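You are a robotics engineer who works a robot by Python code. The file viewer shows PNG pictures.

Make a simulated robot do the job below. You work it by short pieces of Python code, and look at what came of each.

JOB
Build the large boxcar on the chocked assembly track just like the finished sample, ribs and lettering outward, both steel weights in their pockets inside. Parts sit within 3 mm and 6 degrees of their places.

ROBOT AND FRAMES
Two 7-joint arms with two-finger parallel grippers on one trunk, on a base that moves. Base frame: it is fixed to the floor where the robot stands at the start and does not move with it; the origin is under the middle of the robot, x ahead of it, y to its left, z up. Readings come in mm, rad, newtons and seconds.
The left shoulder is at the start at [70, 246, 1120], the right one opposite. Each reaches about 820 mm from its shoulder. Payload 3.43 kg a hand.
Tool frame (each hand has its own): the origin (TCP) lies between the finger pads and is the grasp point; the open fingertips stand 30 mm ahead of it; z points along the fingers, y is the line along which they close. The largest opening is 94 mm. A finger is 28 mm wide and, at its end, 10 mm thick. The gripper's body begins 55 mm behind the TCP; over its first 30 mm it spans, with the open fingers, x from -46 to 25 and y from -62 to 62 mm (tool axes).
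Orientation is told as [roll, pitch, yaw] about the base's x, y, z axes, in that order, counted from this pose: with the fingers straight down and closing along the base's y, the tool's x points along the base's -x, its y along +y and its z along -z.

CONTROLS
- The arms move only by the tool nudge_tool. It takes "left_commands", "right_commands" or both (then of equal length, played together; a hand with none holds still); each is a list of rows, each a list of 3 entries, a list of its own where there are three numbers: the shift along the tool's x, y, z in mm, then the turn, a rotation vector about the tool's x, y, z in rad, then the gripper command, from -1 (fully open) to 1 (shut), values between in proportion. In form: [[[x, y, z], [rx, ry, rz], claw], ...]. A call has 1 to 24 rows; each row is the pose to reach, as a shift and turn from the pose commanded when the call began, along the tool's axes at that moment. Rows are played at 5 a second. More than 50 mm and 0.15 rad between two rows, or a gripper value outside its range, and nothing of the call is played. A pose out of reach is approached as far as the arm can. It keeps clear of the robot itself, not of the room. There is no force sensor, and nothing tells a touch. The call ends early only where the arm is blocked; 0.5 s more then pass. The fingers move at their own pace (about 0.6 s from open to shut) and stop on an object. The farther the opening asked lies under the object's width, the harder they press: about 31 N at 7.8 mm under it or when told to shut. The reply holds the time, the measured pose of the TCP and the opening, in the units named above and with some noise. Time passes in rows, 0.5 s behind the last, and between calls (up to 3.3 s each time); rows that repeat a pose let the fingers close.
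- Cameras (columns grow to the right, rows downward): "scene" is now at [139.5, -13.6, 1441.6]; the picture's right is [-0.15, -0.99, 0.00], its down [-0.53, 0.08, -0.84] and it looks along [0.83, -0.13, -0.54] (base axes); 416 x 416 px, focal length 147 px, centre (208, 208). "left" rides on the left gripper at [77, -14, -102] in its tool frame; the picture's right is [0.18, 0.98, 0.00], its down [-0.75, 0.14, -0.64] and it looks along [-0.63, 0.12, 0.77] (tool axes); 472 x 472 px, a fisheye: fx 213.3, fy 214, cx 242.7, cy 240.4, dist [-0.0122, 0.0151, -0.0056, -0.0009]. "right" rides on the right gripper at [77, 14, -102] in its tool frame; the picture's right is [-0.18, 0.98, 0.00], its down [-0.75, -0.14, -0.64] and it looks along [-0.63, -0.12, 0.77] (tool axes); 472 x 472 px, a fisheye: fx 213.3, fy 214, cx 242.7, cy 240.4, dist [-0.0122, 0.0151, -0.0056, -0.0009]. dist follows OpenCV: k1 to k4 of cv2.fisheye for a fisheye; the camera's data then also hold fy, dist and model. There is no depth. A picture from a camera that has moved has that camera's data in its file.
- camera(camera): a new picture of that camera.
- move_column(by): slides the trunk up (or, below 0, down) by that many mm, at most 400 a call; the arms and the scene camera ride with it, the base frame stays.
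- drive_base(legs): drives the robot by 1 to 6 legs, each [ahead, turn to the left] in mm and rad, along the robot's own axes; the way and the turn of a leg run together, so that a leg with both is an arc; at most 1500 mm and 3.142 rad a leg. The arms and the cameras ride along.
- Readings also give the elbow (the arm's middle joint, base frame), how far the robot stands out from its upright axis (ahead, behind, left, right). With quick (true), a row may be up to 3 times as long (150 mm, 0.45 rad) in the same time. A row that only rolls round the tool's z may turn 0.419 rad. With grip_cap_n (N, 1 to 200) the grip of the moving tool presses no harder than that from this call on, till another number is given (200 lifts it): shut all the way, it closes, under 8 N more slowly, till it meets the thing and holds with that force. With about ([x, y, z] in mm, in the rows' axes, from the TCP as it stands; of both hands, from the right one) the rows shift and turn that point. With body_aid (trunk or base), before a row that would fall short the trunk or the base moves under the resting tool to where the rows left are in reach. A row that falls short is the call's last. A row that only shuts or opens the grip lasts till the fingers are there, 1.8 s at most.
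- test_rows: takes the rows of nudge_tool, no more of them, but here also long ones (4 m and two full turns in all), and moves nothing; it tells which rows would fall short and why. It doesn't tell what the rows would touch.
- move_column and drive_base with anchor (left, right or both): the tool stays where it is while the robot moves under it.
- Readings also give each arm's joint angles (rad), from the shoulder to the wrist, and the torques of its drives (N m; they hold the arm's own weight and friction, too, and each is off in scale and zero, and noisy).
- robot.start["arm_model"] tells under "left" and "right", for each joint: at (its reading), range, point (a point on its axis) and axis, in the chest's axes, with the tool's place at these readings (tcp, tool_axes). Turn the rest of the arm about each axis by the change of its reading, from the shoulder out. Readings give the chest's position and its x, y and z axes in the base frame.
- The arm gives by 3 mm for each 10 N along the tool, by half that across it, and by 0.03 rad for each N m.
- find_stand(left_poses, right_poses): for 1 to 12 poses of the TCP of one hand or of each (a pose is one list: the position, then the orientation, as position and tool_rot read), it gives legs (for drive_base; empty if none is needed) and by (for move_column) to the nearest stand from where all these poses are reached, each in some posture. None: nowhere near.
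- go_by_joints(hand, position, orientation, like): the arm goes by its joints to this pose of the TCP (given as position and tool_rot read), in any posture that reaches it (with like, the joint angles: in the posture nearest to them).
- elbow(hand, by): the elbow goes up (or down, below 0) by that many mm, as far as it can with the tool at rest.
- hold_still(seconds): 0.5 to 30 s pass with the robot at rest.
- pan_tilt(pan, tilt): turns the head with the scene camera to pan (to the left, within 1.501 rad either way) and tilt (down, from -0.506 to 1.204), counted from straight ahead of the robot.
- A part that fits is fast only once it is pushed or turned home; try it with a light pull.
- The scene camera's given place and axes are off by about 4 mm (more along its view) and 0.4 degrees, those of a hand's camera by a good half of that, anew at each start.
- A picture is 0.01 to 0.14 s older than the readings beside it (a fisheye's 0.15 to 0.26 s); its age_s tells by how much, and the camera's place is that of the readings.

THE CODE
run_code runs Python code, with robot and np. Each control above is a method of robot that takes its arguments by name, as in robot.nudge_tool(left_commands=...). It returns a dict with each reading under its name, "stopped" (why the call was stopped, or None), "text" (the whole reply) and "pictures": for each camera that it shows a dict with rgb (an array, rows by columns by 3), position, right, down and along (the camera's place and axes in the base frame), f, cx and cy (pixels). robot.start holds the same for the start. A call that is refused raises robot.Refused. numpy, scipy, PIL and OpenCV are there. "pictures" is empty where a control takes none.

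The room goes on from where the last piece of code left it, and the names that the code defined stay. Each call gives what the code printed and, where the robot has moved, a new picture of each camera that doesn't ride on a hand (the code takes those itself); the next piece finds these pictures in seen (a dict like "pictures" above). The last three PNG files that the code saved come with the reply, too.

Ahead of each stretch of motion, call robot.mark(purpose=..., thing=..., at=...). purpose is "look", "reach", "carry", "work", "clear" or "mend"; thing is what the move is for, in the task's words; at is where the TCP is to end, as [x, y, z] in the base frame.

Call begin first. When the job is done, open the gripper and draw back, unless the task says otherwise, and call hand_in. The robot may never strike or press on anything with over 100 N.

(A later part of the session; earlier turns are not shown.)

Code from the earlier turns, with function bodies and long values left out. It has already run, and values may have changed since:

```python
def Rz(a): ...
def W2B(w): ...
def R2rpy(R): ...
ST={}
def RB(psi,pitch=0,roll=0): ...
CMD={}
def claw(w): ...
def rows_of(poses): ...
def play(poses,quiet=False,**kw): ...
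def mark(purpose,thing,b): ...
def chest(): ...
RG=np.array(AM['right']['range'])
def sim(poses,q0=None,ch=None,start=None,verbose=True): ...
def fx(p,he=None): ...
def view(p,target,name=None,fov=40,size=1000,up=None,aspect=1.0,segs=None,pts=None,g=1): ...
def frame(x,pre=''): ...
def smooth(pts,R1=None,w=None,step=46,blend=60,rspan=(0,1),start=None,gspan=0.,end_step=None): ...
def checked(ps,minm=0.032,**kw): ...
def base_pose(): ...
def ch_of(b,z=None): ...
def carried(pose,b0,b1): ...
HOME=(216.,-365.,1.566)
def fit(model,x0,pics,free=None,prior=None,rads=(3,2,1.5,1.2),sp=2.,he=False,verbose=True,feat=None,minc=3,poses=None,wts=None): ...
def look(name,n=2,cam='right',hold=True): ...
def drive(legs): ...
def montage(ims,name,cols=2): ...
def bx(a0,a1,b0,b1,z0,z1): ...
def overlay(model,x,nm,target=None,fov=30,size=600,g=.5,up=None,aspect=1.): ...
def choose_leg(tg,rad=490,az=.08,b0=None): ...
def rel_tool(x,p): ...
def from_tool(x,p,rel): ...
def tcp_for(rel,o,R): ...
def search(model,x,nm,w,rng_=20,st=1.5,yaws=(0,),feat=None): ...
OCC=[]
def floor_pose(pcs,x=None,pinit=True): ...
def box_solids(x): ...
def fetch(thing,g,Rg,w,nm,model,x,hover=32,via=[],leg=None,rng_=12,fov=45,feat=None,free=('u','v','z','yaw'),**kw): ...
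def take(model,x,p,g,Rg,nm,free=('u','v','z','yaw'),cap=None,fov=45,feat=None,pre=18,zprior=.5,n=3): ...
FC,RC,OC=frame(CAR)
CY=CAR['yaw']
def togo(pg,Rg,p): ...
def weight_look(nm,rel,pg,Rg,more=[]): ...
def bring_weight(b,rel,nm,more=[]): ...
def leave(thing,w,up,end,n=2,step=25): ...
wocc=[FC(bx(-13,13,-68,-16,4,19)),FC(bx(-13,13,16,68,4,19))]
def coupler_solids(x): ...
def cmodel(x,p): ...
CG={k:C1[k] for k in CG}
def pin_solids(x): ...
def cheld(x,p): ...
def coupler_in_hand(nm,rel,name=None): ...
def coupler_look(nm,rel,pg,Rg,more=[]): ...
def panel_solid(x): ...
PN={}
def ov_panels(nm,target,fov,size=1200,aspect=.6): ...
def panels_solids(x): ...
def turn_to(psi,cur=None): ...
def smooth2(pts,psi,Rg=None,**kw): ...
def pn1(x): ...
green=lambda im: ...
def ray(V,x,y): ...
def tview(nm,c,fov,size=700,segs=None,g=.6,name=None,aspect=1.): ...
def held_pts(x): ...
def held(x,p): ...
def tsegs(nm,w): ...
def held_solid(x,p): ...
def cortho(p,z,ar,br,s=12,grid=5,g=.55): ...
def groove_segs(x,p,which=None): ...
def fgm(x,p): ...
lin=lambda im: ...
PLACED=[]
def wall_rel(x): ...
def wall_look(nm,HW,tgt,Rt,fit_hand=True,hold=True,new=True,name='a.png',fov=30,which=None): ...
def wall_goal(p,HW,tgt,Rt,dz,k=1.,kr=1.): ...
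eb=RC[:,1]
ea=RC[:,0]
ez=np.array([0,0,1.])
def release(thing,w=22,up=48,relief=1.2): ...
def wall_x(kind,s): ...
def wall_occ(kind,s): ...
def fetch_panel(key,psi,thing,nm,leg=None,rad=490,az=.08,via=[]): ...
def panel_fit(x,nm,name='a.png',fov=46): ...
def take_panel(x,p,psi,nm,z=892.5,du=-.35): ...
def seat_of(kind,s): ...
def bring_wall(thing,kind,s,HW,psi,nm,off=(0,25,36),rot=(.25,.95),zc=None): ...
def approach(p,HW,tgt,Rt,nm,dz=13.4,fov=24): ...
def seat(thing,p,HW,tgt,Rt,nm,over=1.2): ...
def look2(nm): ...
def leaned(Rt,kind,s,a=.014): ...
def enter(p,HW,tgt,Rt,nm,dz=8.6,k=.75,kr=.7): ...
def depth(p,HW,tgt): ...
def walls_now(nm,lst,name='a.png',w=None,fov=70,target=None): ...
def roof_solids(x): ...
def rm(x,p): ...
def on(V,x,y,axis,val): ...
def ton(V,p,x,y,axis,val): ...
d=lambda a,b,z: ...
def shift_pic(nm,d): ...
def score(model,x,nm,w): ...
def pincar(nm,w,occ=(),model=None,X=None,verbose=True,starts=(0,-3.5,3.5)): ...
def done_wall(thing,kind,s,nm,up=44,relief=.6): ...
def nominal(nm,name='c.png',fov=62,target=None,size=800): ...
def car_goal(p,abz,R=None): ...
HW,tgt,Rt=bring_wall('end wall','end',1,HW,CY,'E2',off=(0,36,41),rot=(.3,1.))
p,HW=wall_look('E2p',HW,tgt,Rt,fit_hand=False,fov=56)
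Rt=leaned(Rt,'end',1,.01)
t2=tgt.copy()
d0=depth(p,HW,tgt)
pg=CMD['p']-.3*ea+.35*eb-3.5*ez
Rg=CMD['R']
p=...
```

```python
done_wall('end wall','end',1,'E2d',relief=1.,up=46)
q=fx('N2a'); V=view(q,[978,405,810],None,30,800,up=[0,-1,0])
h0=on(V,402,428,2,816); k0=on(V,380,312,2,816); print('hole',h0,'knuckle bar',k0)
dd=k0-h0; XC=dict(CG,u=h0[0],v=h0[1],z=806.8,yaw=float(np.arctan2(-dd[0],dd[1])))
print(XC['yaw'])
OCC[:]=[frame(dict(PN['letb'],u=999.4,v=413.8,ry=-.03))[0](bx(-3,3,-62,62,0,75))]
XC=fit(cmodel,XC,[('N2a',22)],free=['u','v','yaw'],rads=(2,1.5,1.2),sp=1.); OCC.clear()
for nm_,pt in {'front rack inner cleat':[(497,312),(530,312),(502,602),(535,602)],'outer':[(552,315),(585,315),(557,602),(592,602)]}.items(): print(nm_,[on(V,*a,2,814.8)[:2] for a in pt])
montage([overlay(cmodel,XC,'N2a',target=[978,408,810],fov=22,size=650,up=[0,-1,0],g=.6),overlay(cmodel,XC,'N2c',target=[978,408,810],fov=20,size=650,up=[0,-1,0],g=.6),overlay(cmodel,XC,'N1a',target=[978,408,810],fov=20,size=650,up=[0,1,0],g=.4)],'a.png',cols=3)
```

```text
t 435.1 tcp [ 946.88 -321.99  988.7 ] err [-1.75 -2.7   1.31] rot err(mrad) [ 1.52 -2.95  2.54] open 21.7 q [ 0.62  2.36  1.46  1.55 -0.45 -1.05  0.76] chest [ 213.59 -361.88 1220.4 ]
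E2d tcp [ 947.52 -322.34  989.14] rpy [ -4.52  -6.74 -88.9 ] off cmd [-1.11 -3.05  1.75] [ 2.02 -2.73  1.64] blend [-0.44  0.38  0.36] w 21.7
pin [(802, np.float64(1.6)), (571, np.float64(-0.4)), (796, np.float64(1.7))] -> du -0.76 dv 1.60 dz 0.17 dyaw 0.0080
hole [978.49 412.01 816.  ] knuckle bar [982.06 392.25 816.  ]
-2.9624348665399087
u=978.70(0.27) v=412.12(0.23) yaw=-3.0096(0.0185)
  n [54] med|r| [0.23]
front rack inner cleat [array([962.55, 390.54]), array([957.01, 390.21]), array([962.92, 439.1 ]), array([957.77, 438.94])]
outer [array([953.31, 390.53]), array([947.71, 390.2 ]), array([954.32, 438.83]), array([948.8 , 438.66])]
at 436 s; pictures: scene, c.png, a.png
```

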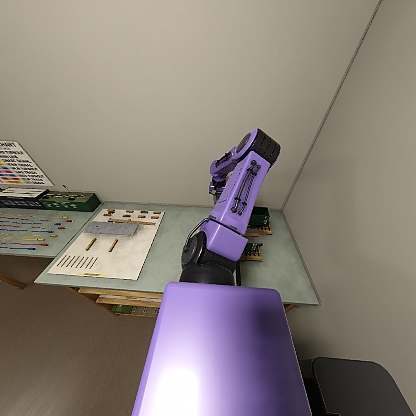

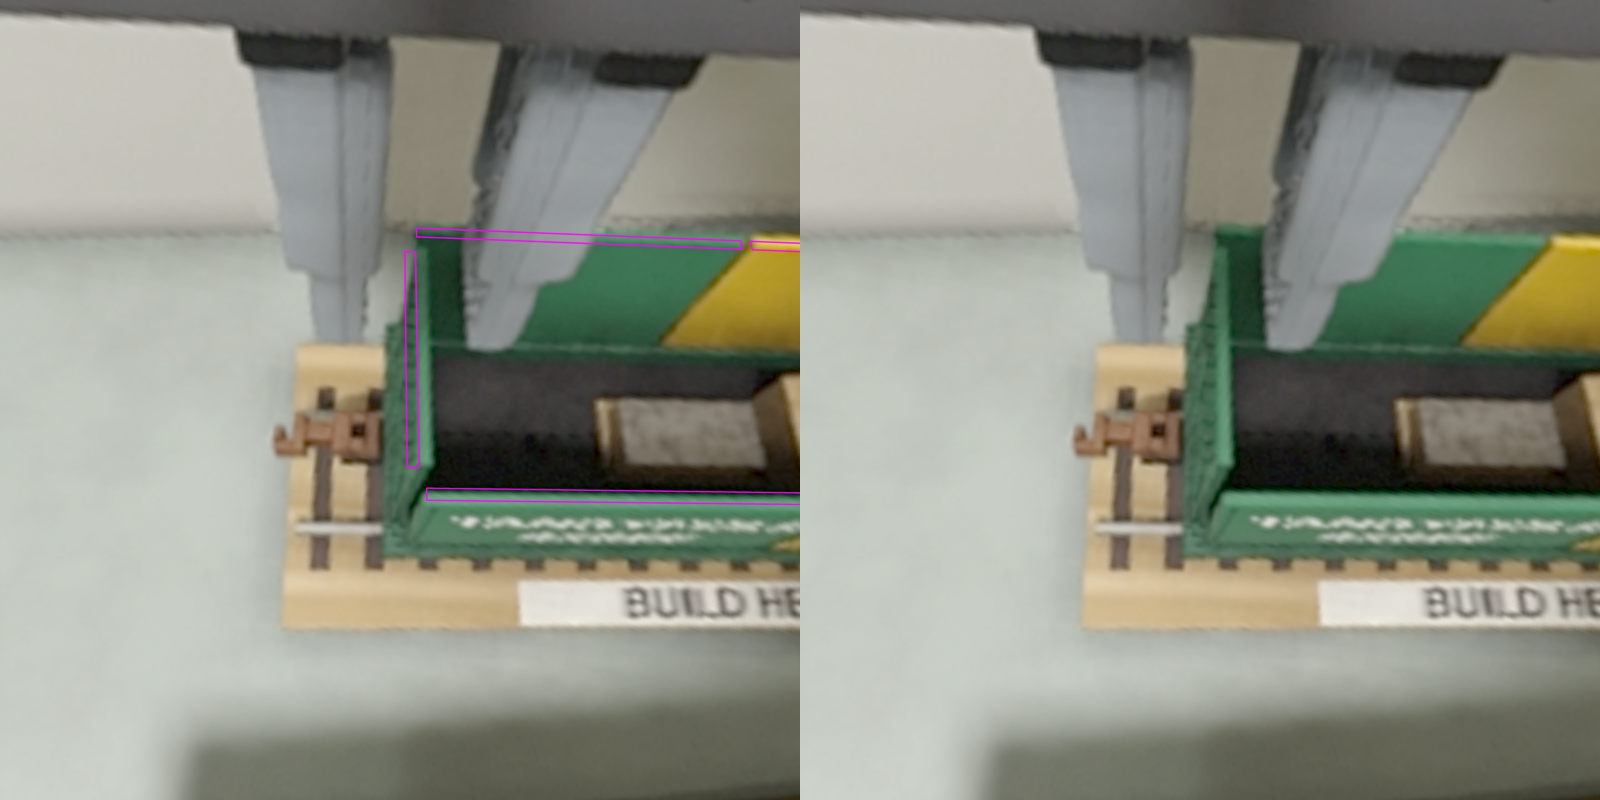

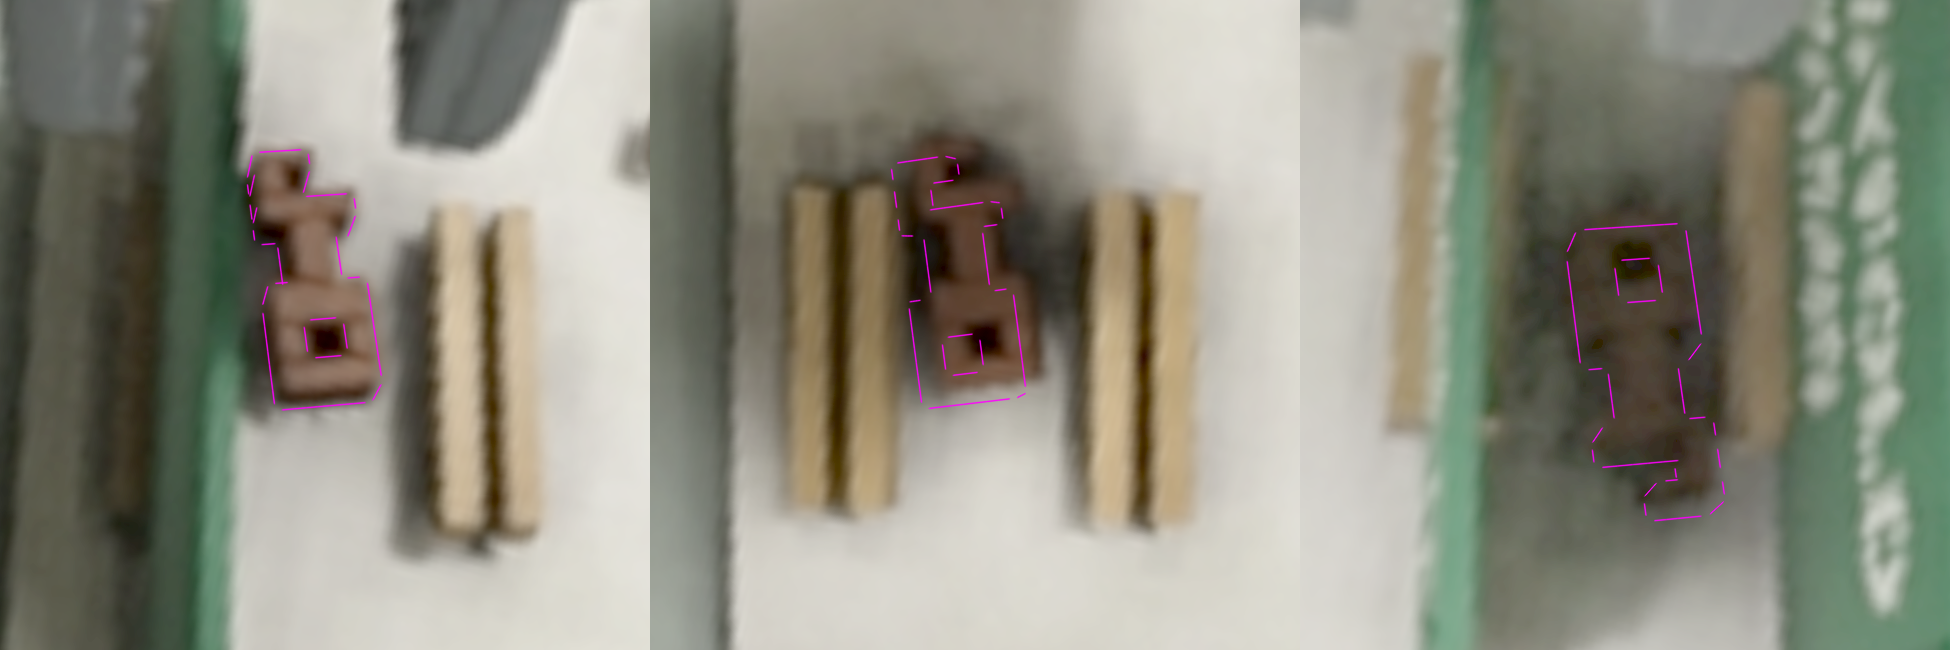

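```python
p=fx('E2d'); print(RC.T@(p['pt']-OC))
pg,Rg=car_goal(p,[0,157.6,97],RB(CY)); mark('work','end wall',pg)
checked(smooth([pg+RC@[0,-8.5,2],pg],Rg,step=16,end_step=4,blend=6,rspan=(0,.6)))
p=look('E2n'); p=pincar('E2n',p['w'],wocc+PLACED,model=fgm); print(RC.T@(p['pt']-OC),ST['right_joint torques']); nominal('E2n',fov=56)
```

```text
[  0.49 149.3  137.31]
t 437.1 tcp [ 948.63 -316.31  948.  ] err [-0.26 -5.32  0.92] rot err(mrad) [5.32 1.06 6.91] open 21.7 q [ 0.65  2.27  1.4   1.51 -0.47 -0.97  0.74] chest [ 213.77 -361.75 1220.4 ]
E2n tcp [ 948.59 -315.17  948.57] rpy [  1.07   3.27 -79.62] off cmd [-0.3  -4.19  1.49] [3.34 0.48 5.3 ] blend [-0.09 -0.96 -0.07] w 21.7
pin [(696, np.float64(0.5)), (694, np.float64(0.3)), (680, np.float64(1.1))] -> du 0.56 dv 0.50 dz 0.14 dyaw 0.0055
[ -0.83 157.53  96.76] [-2.21, 17.76, 3.32, -2.88, 0.09, -0.07, 0.01]
at 438 s; pictures: scene, c.png
```

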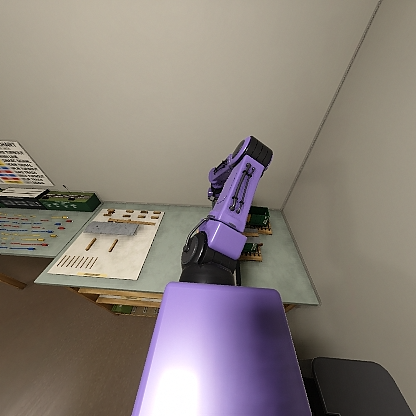

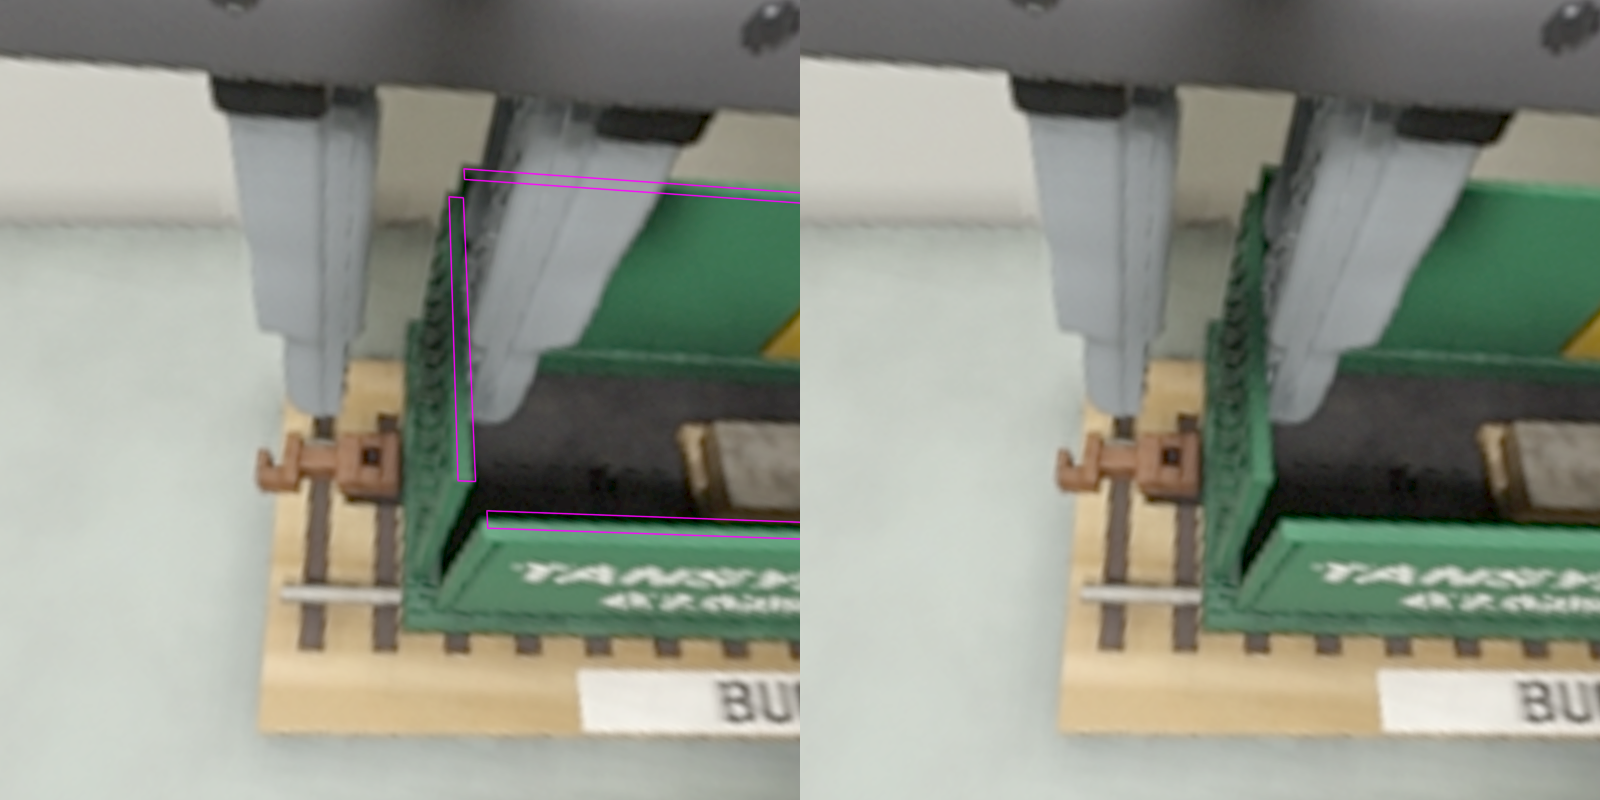

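```python
p0=CMD['p'].copy(); e_=p0+RC@[0,-3,36]; mark('clear','end wall',e_)
checked(smooth([p0+RC@[0,-3.5,4],e_],step=16,blend=4))
p=look('E2o'); p=pincar('E2o',p['w'],wocc+PLACED,model=fgm); nominal('E2o',fov=50)
g=np.array([985.2,373.,839.]); Rg=RB(np.pi/2+.03); mark('reach','coupler',g)
drive([choose_leg(g,az=0.)])
checked(smooth2([g+[0,-30,70],g+[0,0,26]],np.pi/2+.03,w=18,rspan=(0,.8),end_step=12,blend=40))
p=look('C2a'); x=search(cmodel,XC,'C2a',18,6,st=1.,yaws=(-.05,0,.05))
x=fit(cmodel,x,[('C2a',18)],free=['u','v','yaw'],rads=(2,1.5,1.2),sp=1.)
montage([overlay(cmodel,x,'C2a',target=[982,392,812],fov=30,size=800,up=[0,1,0],g=.6),view(p,[982,392,812],None,30,800,up=[0,1,0],g=.6)],'a.png')
```

```text
t 438.6 tcp [ 949.1  -316.63  982.5 ] err [ 0.47 -2.66 -0.58] rot err(mrad) [5.32 1.06 6.91] open 21.7 q [ 0.63  2.34  1.46  1.54 -0.44 -1.05  0.76] chest [ 213.59 -361.88 1220.4 ]
E2o tcp [ 949.17 -316.58  983.48] rpy [  2.     3.99 -79.46] off cmd [ 0.55 -2.61  0.4 ] [4.33 1.12 5.46] blend [ 0.12 -0.02 -0.18] w 21.7
pin [(867, np.float64(1.9)), (605, np.float64(-0.1)), (862, np.float64(1.8))] -> du 1.47 dv 1.86 dz 0.40 dyaw 0.0064
leg [640.0, -0.0] radius 517 az 0.07
base [217.234, 286.711, 1.572] planned [221.954, 278.179, 1.558] legs [[640.0, -0.0]] tcp [950.88 341.49 982.5 ]
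t 446.5 tcp [984.62 370.49 865.8 ] err [-0.58 -2.51  0.8 ] rot err(mrad) [ 6.1  -2.79  9.19] open 18.0 q [ 1.19  2.04  1.11  1.22 -0.75 -1.06 -0.79] chest [ 217.8  286.4 1219.1]
C2a tcp [984.75 371.47 865.8 ] rpy [  -2.39   -5.99 1607.89] off cmd [-0.45 -1.53  0.8 ] [ 6.06 -2.19  7.08] blend [-0.02 -0.46  0.7 ] w 18.0
search [61.67  6.   -3.   -0.05]
u=985.79(0.32) v=410.75(0.38) yaw=-3.1579(0.0190)
  n [29] med|r| [0.34]
at 447 s; pictures: scene, c.png, a.png
```

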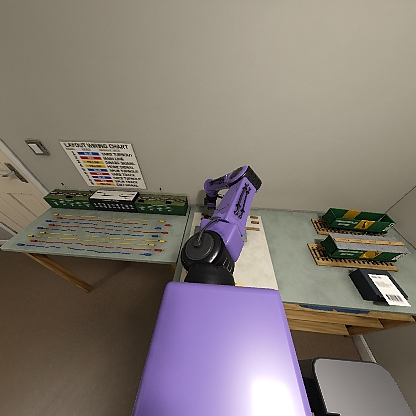

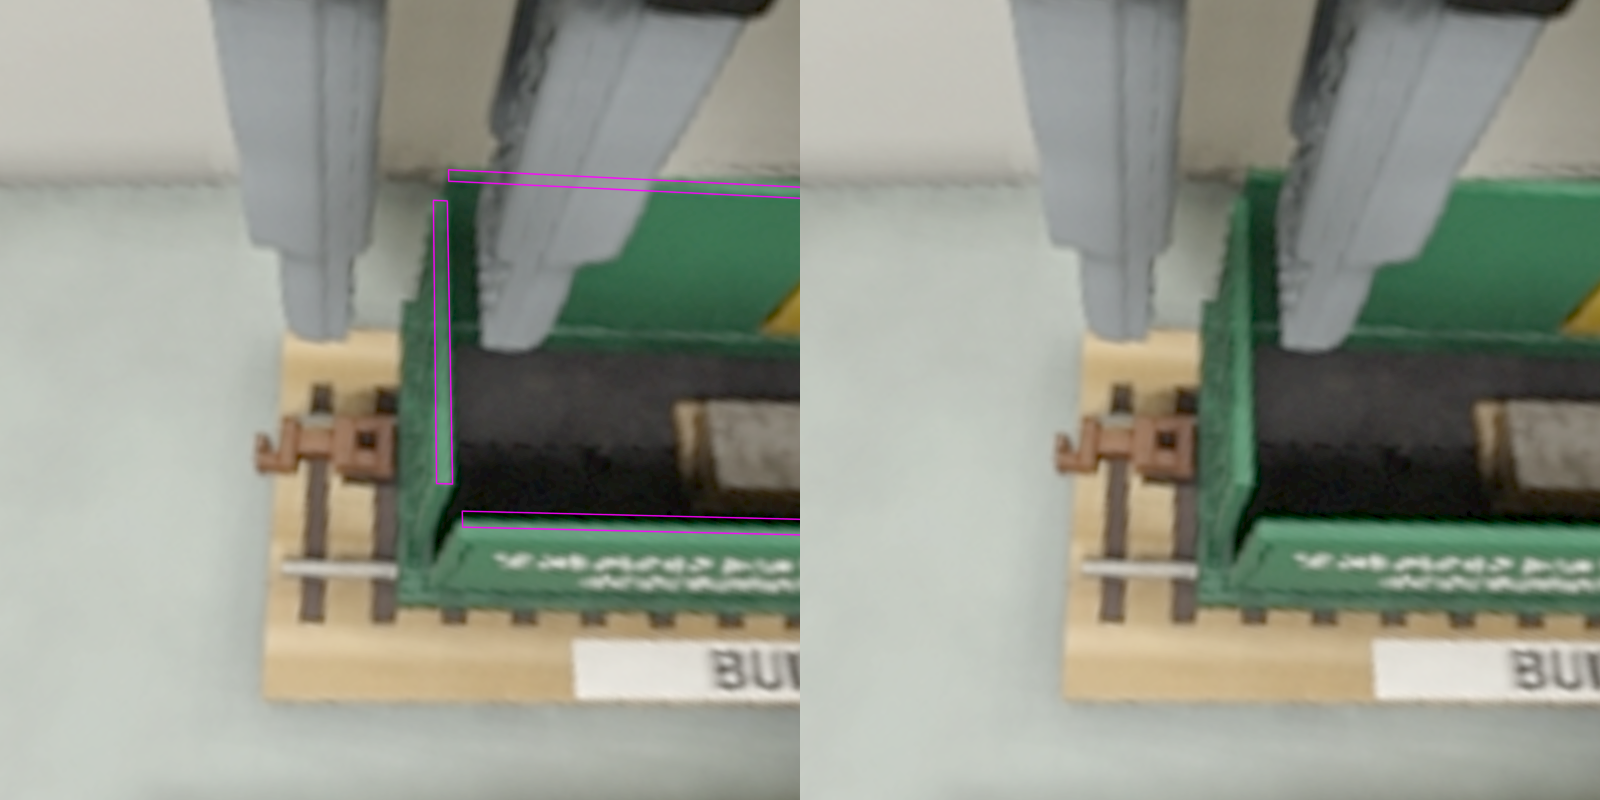

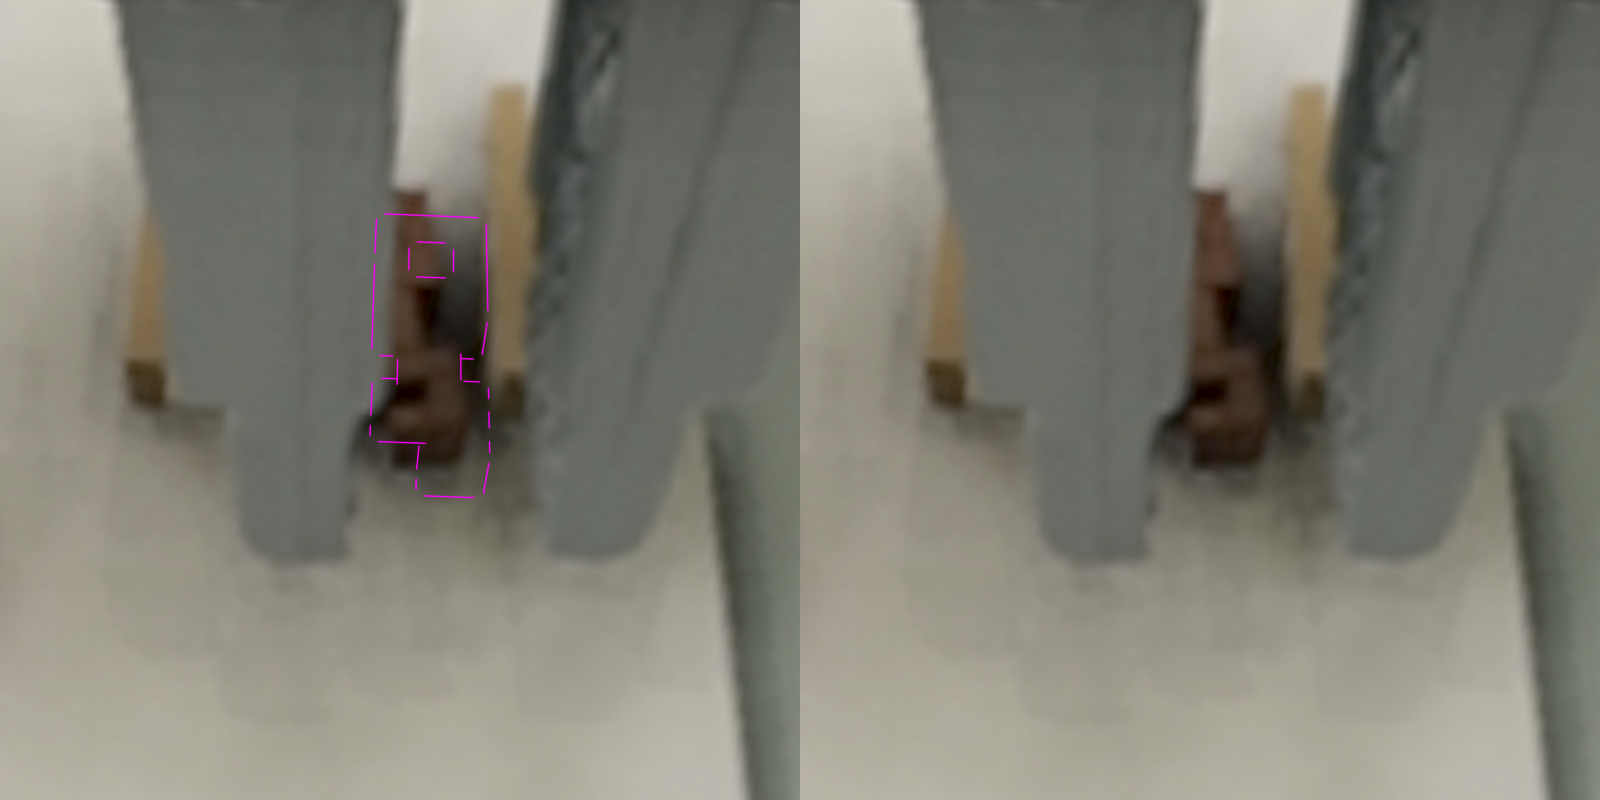

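```python
V=view(p,[982,392,812],'b.png',20,1000,up=[0,1,0],g=.45); V0=view(p,[982,392,812],None,30,800,up=[0,1,0])
for nm_,pt,z in [('hook front bottom L',(393,466),806.8),('hook front bottom R',(461,466),806.8),('cleat front bottom',(510,418),806.8),('front rack bottom',(147,408),806.8),('hub rear R top',(428,190),816),('hub front R top',(440,287),816),('cleat far top',(507,87),814.8)]:
    print(nm_,on(V0,*pt,2,z))
B=on(V0,510,418,2,806.8); print('cleat top',on(V0,510,375,1,B[1]))
Fx=frame(XC)[0]; print('model',Fx([1.16,29.16,0]),Fx([-6.95,29.16,0]),Fx([-7.08,-7.25,9.2]),Fx([-7.08,8.7,9.2]))
```

```text
hook front bottom L [981.37 385.71 806.8 ]
hook front bottom R [989.73 385.92 806.8 ]
cleat front bottom [996.06 393.09 806.8 ]
front rack bottom [950.66 393.32 806.8 ]
hub rear R top [985.5  422.33 816.  ]
hub front R top [986.84 406.42 816.  ]
cleat far top [996.8  442.68 814.8 ]
cleat top [995.05 393.09 816.4 ]
model [981.38 383.06 806.8 ] [989.42 384.13 806.8 ] [984.76 420.24 816.  ] [986.86 404.42 816.  ]
at 447 s; pictures: b.png
```

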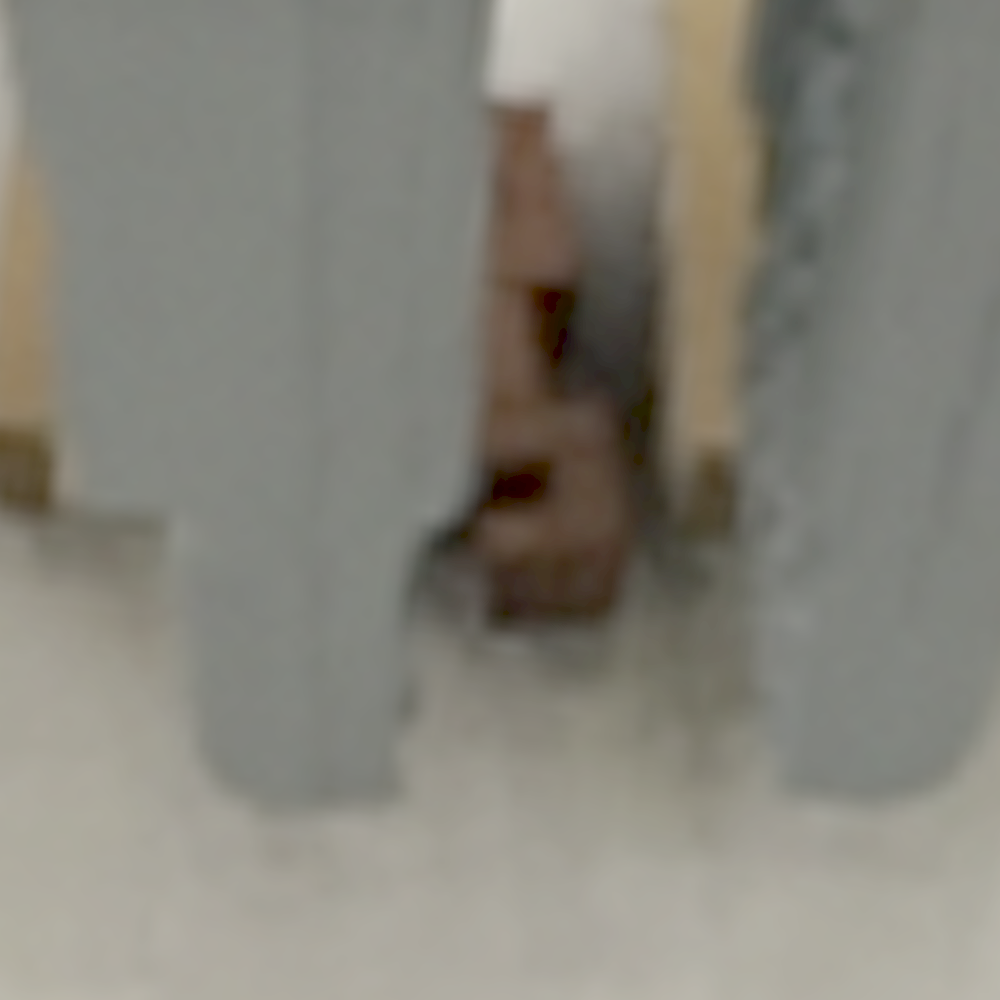

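```python
def bench_goal(p,X,R=None):
    return CMD['p']+(np.array(X,float)-p['pt']),(CMD['R'] if R is None else R@p['Rt'].T@CMD['R'])
pg,Rg=bench_goal(p,[985.4,377.4,838.5],RB(np.pi/2+.04))
checked(smooth([pg+[0,-3.5,12],pg+[0,-3.5,0],pg],Rg,step=12,end_step=3,rspan=(0,.4),blend=3)+[(pg,Rg,1.)]*3)
p=look('C2g',hold=False); print(ST['right_joint torques'])
view(p,[984,385,815],'a.png',34,900,up=[0,1,0],g=.45);
```

```text
t 449.1 tcp [985.   377.05 838.5 ] err [-0.85 -1.88  0.8 ] rot err(mrad) [2.91 2.76 5.27] open 7.9 q [ 1.25  1.95  0.99  1.14 -0.7  -1.02 -0.83] chest [ 217.76  286.6  1219.1 ]
C2g tcp [985.66 377.32 839.26] rpy [   5.4     4.04 1609.09] off cmd [-0.19 -1.61  1.56] [1.86 3.12 5.36] blend [-0.66 -0.27 -0.16] w 7.9
[-1.32, 8.47, 3.67, -2.25, 0.02, -0.07, 0.04]
at 449 s; pictures: scene, a.png
```

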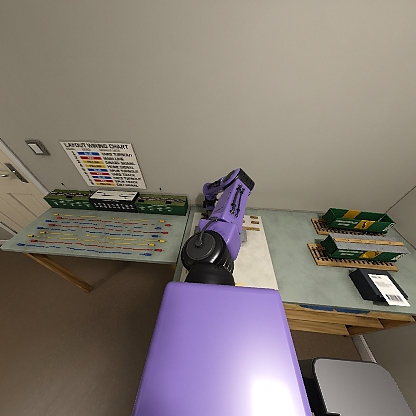

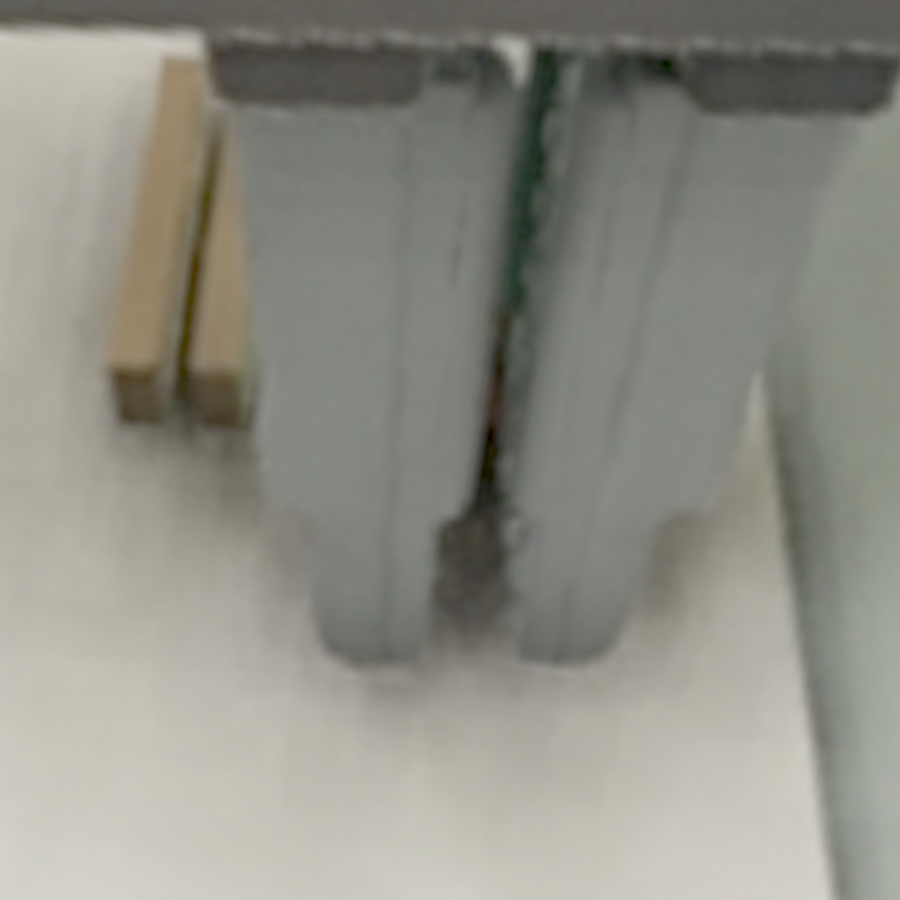

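```python
p0=CMD['p'].copy(); e_=p0+[-2.5,-35,0]; mark('work','coupler',e_)
checked(smooth([p0+[-.5,-12,.7],e_+[0,6,.7],e_],step=12,end_step=6,blend=5)+[(e_,CMD['R'],claw(27))]*2)
p=look('C2b')
XC2=dict(CG,u=979.5,v=379.8,z=806.8,yaw=-np.pi+.04)
x=search(cmodel,XC2,'C2b',27,4,st=1.,yaws=(-.05,0,.05))
x=fit(cmodel,x,[('C2b',27)],free=['u','v','yaw'],rads=(2,1.5,1.2),sp=1.)
montage([overlay(cmodel,x,'C2b',target=[982,362,812],fov=30,size=800,up=[0,1,0],g=.5),view(p,[982,362,812],None,30,800,up=[0,1,0],g=.5)],'a.png')
```

```text
t 450.8 tcp [982.96 342.08 838.1 ] err [-0.39 -1.85  0.4 ] rot err(mrad) [2.91 2.76 4.27] open 26.6 q [ 1.29  2.03  0.96  1.17 -0.73 -1.02 -0.88] chest [ 217.46  285.43 1220.1 ]
C2b tcp [982.83 342.97 838.58] rpy [   4.05    3.77 1607.47] off cmd [-0.52 -0.96  0.88] [2.18 1.78 3.75] blend [ 0.18 -0.57 -0.08] w 26.6
search [117.7   0.    4.    0. ]
u=977.52(0.19) v=386.27(0.27) yaw=-3.0254(0.0113)
  n [54] med|r| [0.24]
at 451 s; pictures: scene, a.png
```

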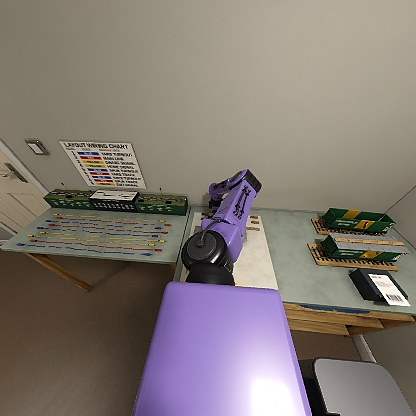

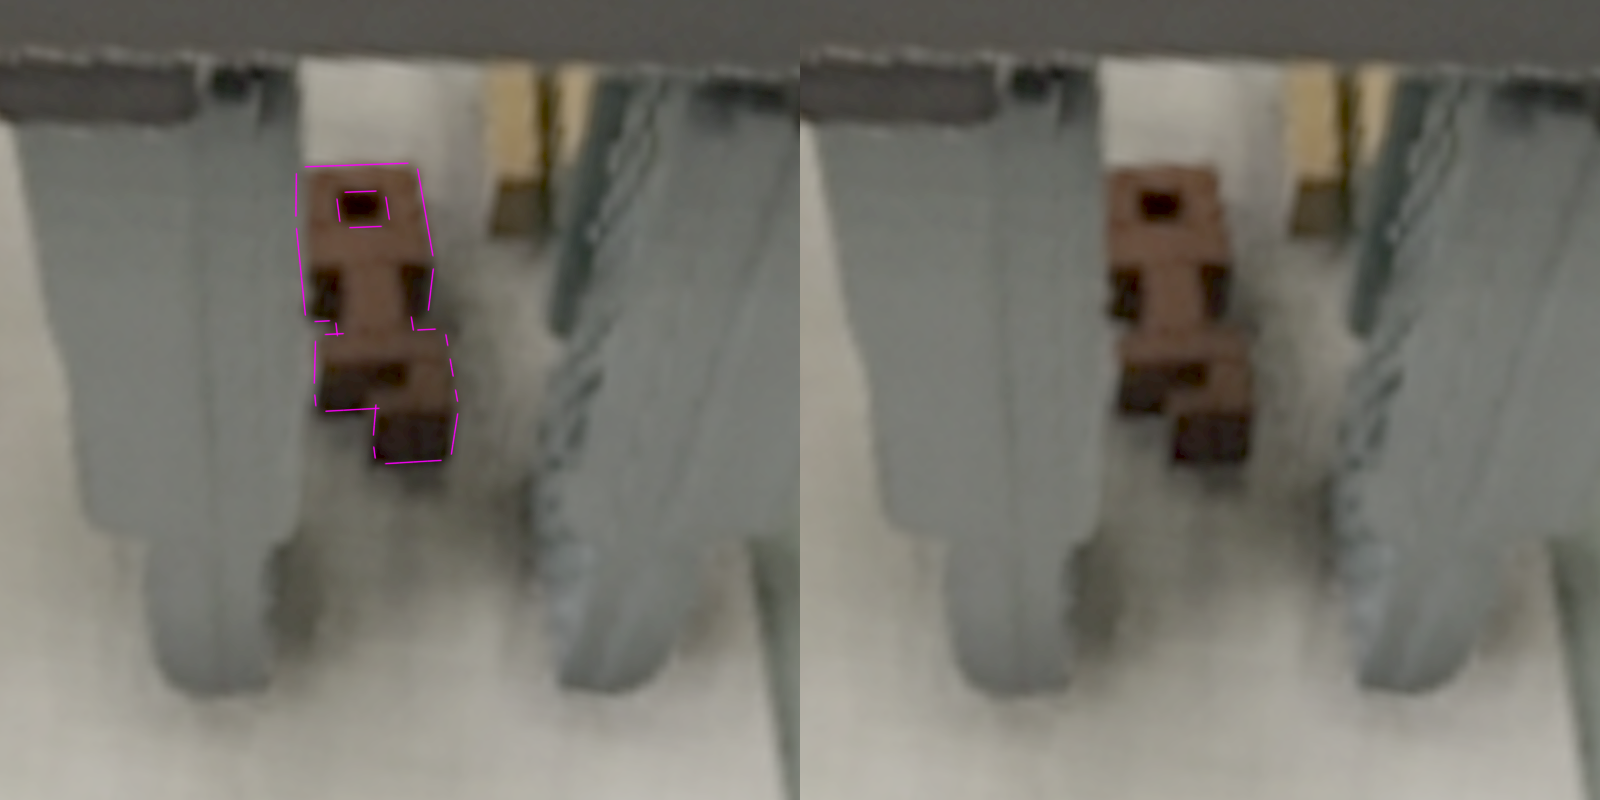

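```python
XC2=x; gp=frame(x)[0]([0,11,31.9]); print(gp); mark('reach','coupler',gp)
pg,Rg=bench_goal(p,gp,RB(np.pi/2+.07)); st=(CMD['p'],CMD['R'],CMD['g'])
checked(smooth([pg+[1.5,-22,0],pg],Rg,w=24,step=14,end_step=6,rspan=(0,.5),blend=6)+[(pg,Rg,1.)]*3)
p=look('C2h',hold=False); print(ST['right_joint torques'])
def ch2(x,p):
    F,R,o=frame(x); ea_,eb_=R[:,0],R[:,1]; z=x['kh']; sg=[]
    sg+=[(F([-5.5,x['k3'],0]),F([0,x['k3'],0]),None),(F([-5.5,x['k3'],z]),F([0,x['k3'],z]),None),(F([2.5,x['k1'],0]),F([5.5,x['k1'],0]),None),(F([-2,x['k1'],z]),F([5,x['k1'],z]),None)]
    sg+=[(F([-x['kw'],x['k3'],1]),F([-x['kw'],x['k3'],z-1]),None),(F([x['tw'],x['k3'],1]),F([x['tw'],x['k3'],z-3]),None)]
    h=x['ho']; z=x['hh']
    sg+=[(F([-h+1,s*h,z]),F([h-1,s*h,z]),s*eb_) for s in(-1,1)]
    return sg
rel2=(np.array([-11.,-.4,p['pt'][2]-806.8]),np.array([[0,1,0],[1,0,0],[0,0,-1.]]))
print(rel_tool(XC2,p))
y=from_tool(CG,p,rel2); montage([overlay(cmodel,y,'C2h',target=gp-[0,0,25],fov=24,size=800,up=[0,1,0],g=.45),view(p,gp-[0,0,25],None,24,800,up=[0,1,0],g=.45)],'a.png')
```

```text
[978.79 375.35 838.7 ]
t 453.2 tcp [981.67 375.76 837.2 ] err [ 2.35 -0.55 -0.62] rot err(mrad) [ 2.24 -0.15  5.97] open 13.6 q [ 1.26  1.99  1.    1.19 -0.76 -1.01 -0.84] chest [ 217.34  285.51 1220.1 ]
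C2h tcp [981.07 375.45 838.34] rpy [  -1.31    0.42 1644.15] off cmd [ 1.75 -0.86  0.52] [1.77 0.51 7.12] blend [ 0.6   0.31 -0.54] w 13.6
[-1.63, 7.17, 3.9, -2.26, 0.08, -0.04, 0.01]
(array([-11.07,   2.79,  31.53]), array([[ 0.04,  1.  ,  0.  ],
       [ 1.  , -0.04, -0.  ],
       [-0.  ,  0.  , -1.  ]]))
at 453 s; pictures: scene, a.png
```

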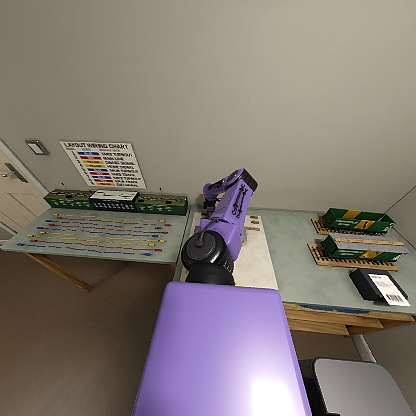

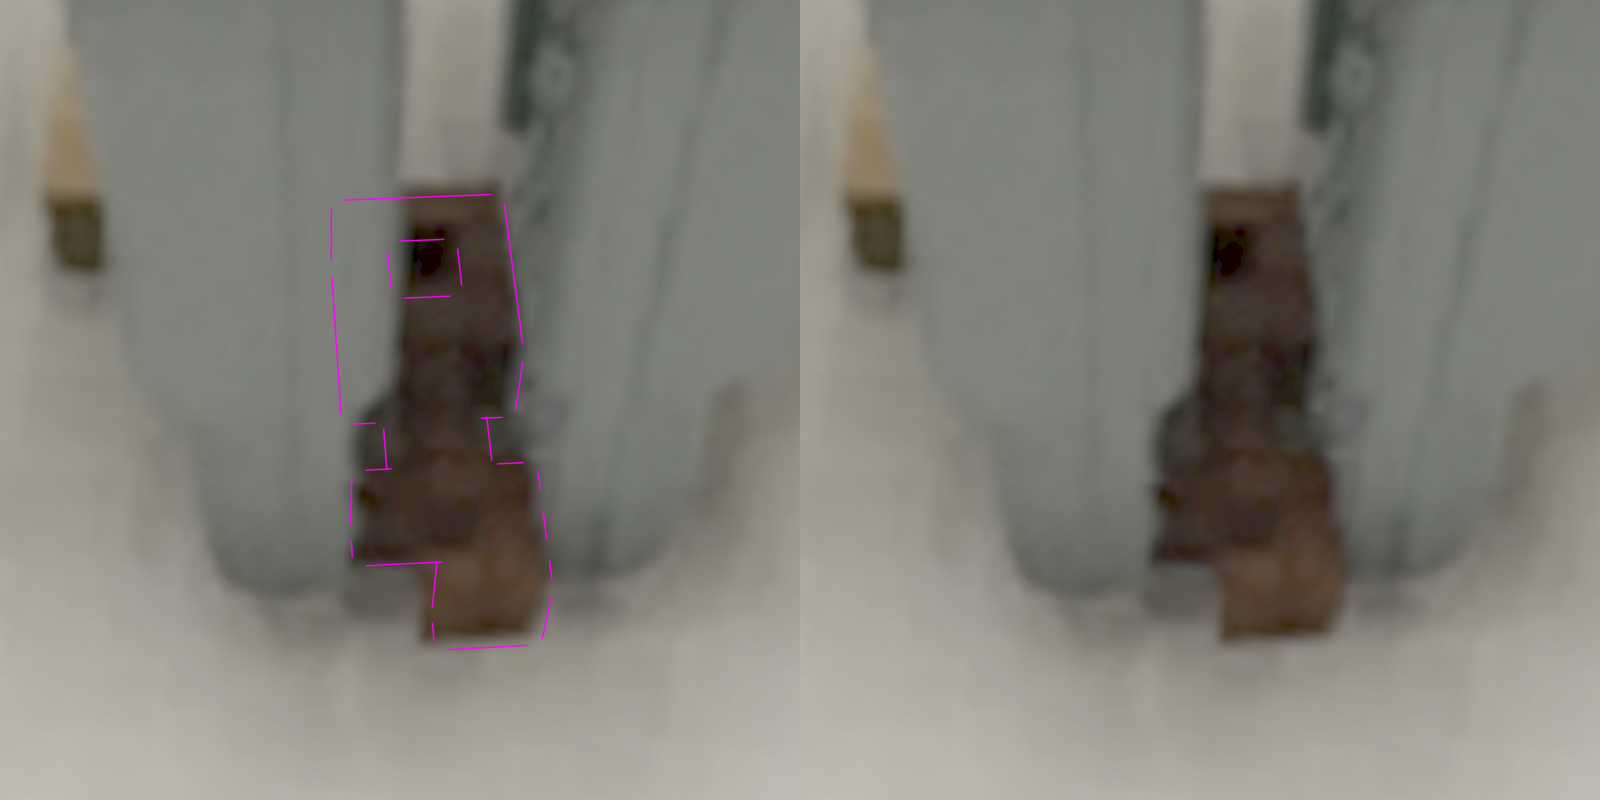

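```python
def ch2(x,p):
    F,R,o=frame(x); eb_=R[:,1]; h=x['ho']; z=x['hh']
    sg=[(F([-5.5,x['k3'],0]),F([0,x['k3'],0]),None),(F([2.8,x['k1'],0]),F([5.8,x['k1'],0]),None),(F([-5.5,-x['h0'],z]),F([.5,-x['h0'],z]),None)]
    sg+=[(F([x['tw'],x['k3'],.5]),F([x['tw'],x['k3'],5]),None),(F([-h,-1.5,z]),F([-h,1.5,z]),None)]
    sg+=[(F([-h+1,s*h,z]),F([.5,s*h,z]),s*eb_) for s in(-1,1)]
    return sg
def hand2(nm,rel):
    p=fx(nm); x=fit(ch2,from_tool(CG,p,rel),[(nm,None)],free=['u','v'],rads=(2,1.5,1.2),sp=.5,minc=1.5); r=rel_tool(x,p); print('in tool',r[0]); return r
rel2=hand2('C2h',rel2)
pgc,Rgc=tcp_for(rel2,FC([0,-160,3]),Rz(CY+np.pi)); print(pgc,R2rpy(Rgc))
hv=pgc+RC@[0,-14,92]; b0=base_pose(); cp=carried((hv,Rgc,0),HOME,b0); print(cp[0])
ps=smooth([CMD['p']+[0,-4,40],[960,300,930],[cp[0][0]+8,cp[0][1]+90,cp[0][2]],cp[0]],cp[1],blend=50)
o1=sim(ps); print(np.round(o1[:,[0,1,2,3,4,5,6,9,10,11]],2))
o2=sim([(pgc+RC@[0,-14,40],Rgc,1),(pgc,Rgc,1)],q0=o1[-1,:7],ch=ch_of(HOME),start=(hv,Rgc,1)); print(RG)
```

```text
u=979.43(0.18) v=387.04(0.17)
  n [45] med|r| [0.36]
in tool [-11.69   0.82  31.54]
[ 920.54 -643.74  886.21] [0.   0.   1.48]
[922.45  -2.68 978.21]
sim end q [ 1.15  2.53  0.8   0.93 -0.21 -1.31 -1.55] elbow [ 646.66  142.   1293.96] min elbow z 1256 max err 4.5 min margin 0.03
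[[   1.18    2.1     1.16    1.29   -0.8    -1.1    -0.76 1255.99    0.      0.47]
 [   1.14    2.22    1.22    1.38   -0.8    -1.13   -0.77 1275.35    0.      0.34]
 [   1.12    2.34    1.23    1.43   -0.78   -1.16   -0.81 1289.18    0.      0.23]
 [   1.13    2.43    1.21    1.44   -0.77   -1.19   -0.87 1296.12    0.      0.13]
 [   1.15    2.51    1.19    1.43   -0.75   -1.22   -0.94 1298.19    0.      0.06]
 [   1.09    2.54    1.14    1.39   -0.64   -1.19   -1.08 1312.2     4.48    0.03]
 [   0.99    2.54    1.04    1.33   -0.45   -1.14   -1.26 1329.22    2.76    0.03]
 [   0.98    2.54    0.95    1.24   -0.31   -1.16   -1.4  1330.51    1.27    0.03]
 [   1.04    2.54    0.86    1.11   -0.24   -1.21   -1.49 1317.87    0.44    0.03]
 [   1.15    2.53    0.8     0.93   -0.21   -1.31   -1.55 1293.96    0.01    0.03]]
sim end q [ 1.37  2.45  0.65  0.86 -0.31 -1.16 -1.58] elbow [ 659.08 -510.14 1239.23] min elbow z 1239 max err 0.0 min margin 0.08
[[-1.15  2.97]
 [-0.4   2.57]
 [-2.57  2.57]
 [ 0.03  2.51]
 [-2.86  2.86]
 [-2.86  2.86]
 [-3.    3.  ]]
at 453 s; pictures: none, as the robot has not moved
```

```python
print(ST['trunk travel left (down, up)'])
rel2=(np.array([-11.7,0.,31.54]),rel2[1]); pgc,Rgc=tcp_for(rel2,FC([0,-160,3]),Rz(CY+np.pi))
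hv=pgc+RC@[0,-14,91]; b0=base_pose(); cp=carried((hv,Rgc,0),HOME,b0); zc=chest()[0][2]
st=(CMD['p']+[0,0,35],CMD['R'],1.)
ps=smooth([[970,330,925],[cp[0][0]+10,cp[0][1]+80,cp[0][2]],cp[0]],cp[1],blend=50,start=st)
o1=sim(ps,ch=ch_of(b0,zc+35),start=st); print(np.round(o1[:,11],2))
```

```text
[-800.0, 40.0]
sim end q [ 1.27  2.54  0.8   0.9  -0.34 -1.28 -1.53] elbow [ 646.18  134.15 1302.11] min elbow z 1291 max err 1.9 min margin 0.03
[0.45 0.33 0.23 0.14 0.07 0.03 0.03 0.03 0.03]
at 453 s; pictures: none, as the robot has not moved
```

```python
ps=smooth([CMD['p']+[0,-4,40],[960,300,930],[cp[0][0]+8,cp[0][1]+90,cp[0][2]],cp[0]],cp[1],blend=50)
r=robot.test_rows(right_commands=rows_of(ps)); print(r['text'])
for az_b in (-365,-400,-430):
    cq=carried((hv,Rgc,0),(216,az_b,1.566),b0)
    for dz in (0,35):
        st=(CMD['p']+[0,0,dz],CMD['R'],1.); ps_=smooth([[970,330,905+dz/2],[cq[0][0]+10,cq[0][1]+60,cq[0][2]-10],cq[0]],cq[1],blend=50,start=st)
        o1=sim(ps_,ch=ch_of(b0,zc+dz),start=st,verbose=False); print(az_b,dz,np.round(o1[:,11],2),o1[:,10].max().round(1),np.round(o1[-1,:7],2))
```

```text
every row is in reach
-365 0 [0.46 0.34 0.24 0.16 0.09 0.03 0.03 0.03 0.03 0.03] 2.6 [ 1.15  2.54  0.8   0.94 -0.22 -1.31 -1.55]
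-365 35 [0.45 0.33 0.24 0.15 0.08 0.03 0.03 0.03 0.03] 1.2 [ 1.27  2.54  0.8   0.9  -0.34 -1.28 -1.53]
-400 0 [0.45 0.33 0.23 0.14 0.07 0.03 0.03 0.03 0.03] 3.5 [ 1.03  2.54  0.84  1.1  -0.21 -1.21 -1.51]
-400 35 [0.46 0.35 0.25 0.17 0.1  0.04 0.03 0.03 0.03] 1.9 [ 1.16  2.54  0.83  1.07 -0.34 -1.18 -1.48]
-430 0 [0.45 0.32 0.22 0.12 0.04 0.03 0.03 0.03] 3.0 [ 0.96  2.54  0.88  1.22 -0.22 -1.14 -1.47]
-430 35 [0.45 0.34 0.24 0.15 0.07 0.03 0.03 0.03] 2.3 [ 1.1   2.54  0.87  1.19 -0.37 -1.12 -1.42]
at 453 s; pictures: scene
```

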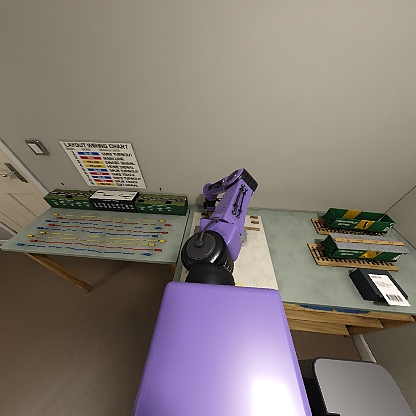

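```python
mark('carry','coupler',pgc)
ok=play([(CMD['p']+[0,-1,12],CMD['R'],1.)]+ps); assert ok
p=look('C2c',hold=False); hand2('C2c',rel2)
tview('C2c',[0,0,25],24,700,segs=[s[:2] for s in ch2(from_tool(CG,p,rel2),p)],name='b.png',g=.5); print(ST['right_elbow'],W2B(np.array(ST['right_elbow'])))
```

```text
t 456.0 tcp [920.76  -2.75 975.5 ] err [-0.87 -0.13 -1.7 ] rot err(mrad) [ 3.31  3.75 10.1 ] open 13.6 q [ 1.05  2.44  0.64  0.93  0.05 -1.26 -1.69] chest [ 216.86  285.94 1218.6 ]
C2c tcp [920.95  -3.05 976.49] rpy [   0.55    0.04 1495.46] off cmd [-0.68 -0.42 -0.71] [0.   0.56 9.55] blend [-0.19  0.3  -0.39] w 13.6
u=921.07(0.16) v=8.79(0.17)
  n [48] med|r| [0.31]
in tool [-11.81   0.75  31.54]
[683.9, 44.3, 1303.1] [ 666.23  160.7  1303.1 ]
at 456 s; pictures: scene, b.png
```

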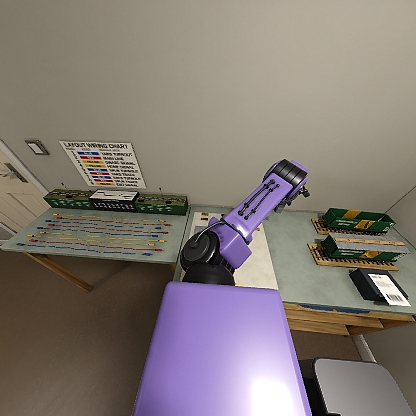

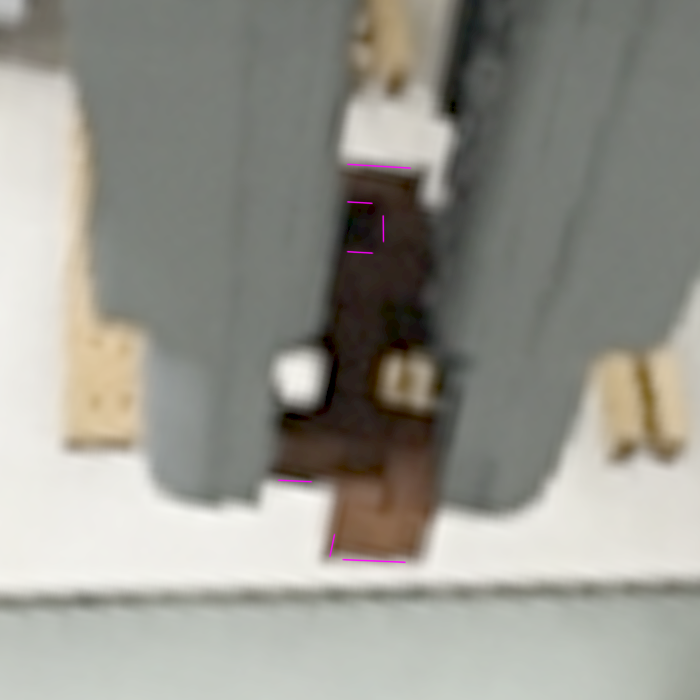

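```python
q=fx('N1d'); c=np.array([wall_x('let',1)[k] for k in 'uvz'])+[0,0,45]+q['Rt'][:,0]*8; V=view(q,c,None,60,750,up=-q['Rt'][:,0])
print('bench corner',on(V,120,72,2,802.5),'bench end',on(V,600,72,2,802.5),'back',on(V,75,700,2,802.5))
print('camera will be at',hv+Rgc@[78,12,-99])
```

```text
bench corner [1075.49 -767.59  802.5 ] bench end [ 804.9  -767.44  802.5 ] back [1079.35 -463.56  802.5 ]
camera will be at [ 899.38 -734.2  1076.2 ]
at 456 s; pictures: none, as the robot has not moved
```

```python
print(ST['stands out'],base_pose())
ims=[]; VV={}
for n in ['N1d','L1d','L1o','D2d']:
    VV[n]=view(fx(n),[1080,-775,830],None,36,600,g=.8); ims.append(VV[n]); print(n,fx(n)['position'])
montage(ims,'a.png',cols=2)
```

```text
[599.0, 394.0, 434.0, 754.0] (np.float64(216.86112008666018), np.float64(285.93561267313163), np.float64(1.5723703498692674))
N1d [ 989.44 -483.77 1082.68]
L1d [ 906.28 -487.91 1081.74]
L1o [ 918.43 -477.15 1086.41]
D2d [ 991.76 -384.92 1086.14]
at 456 s; pictures: a.png
```

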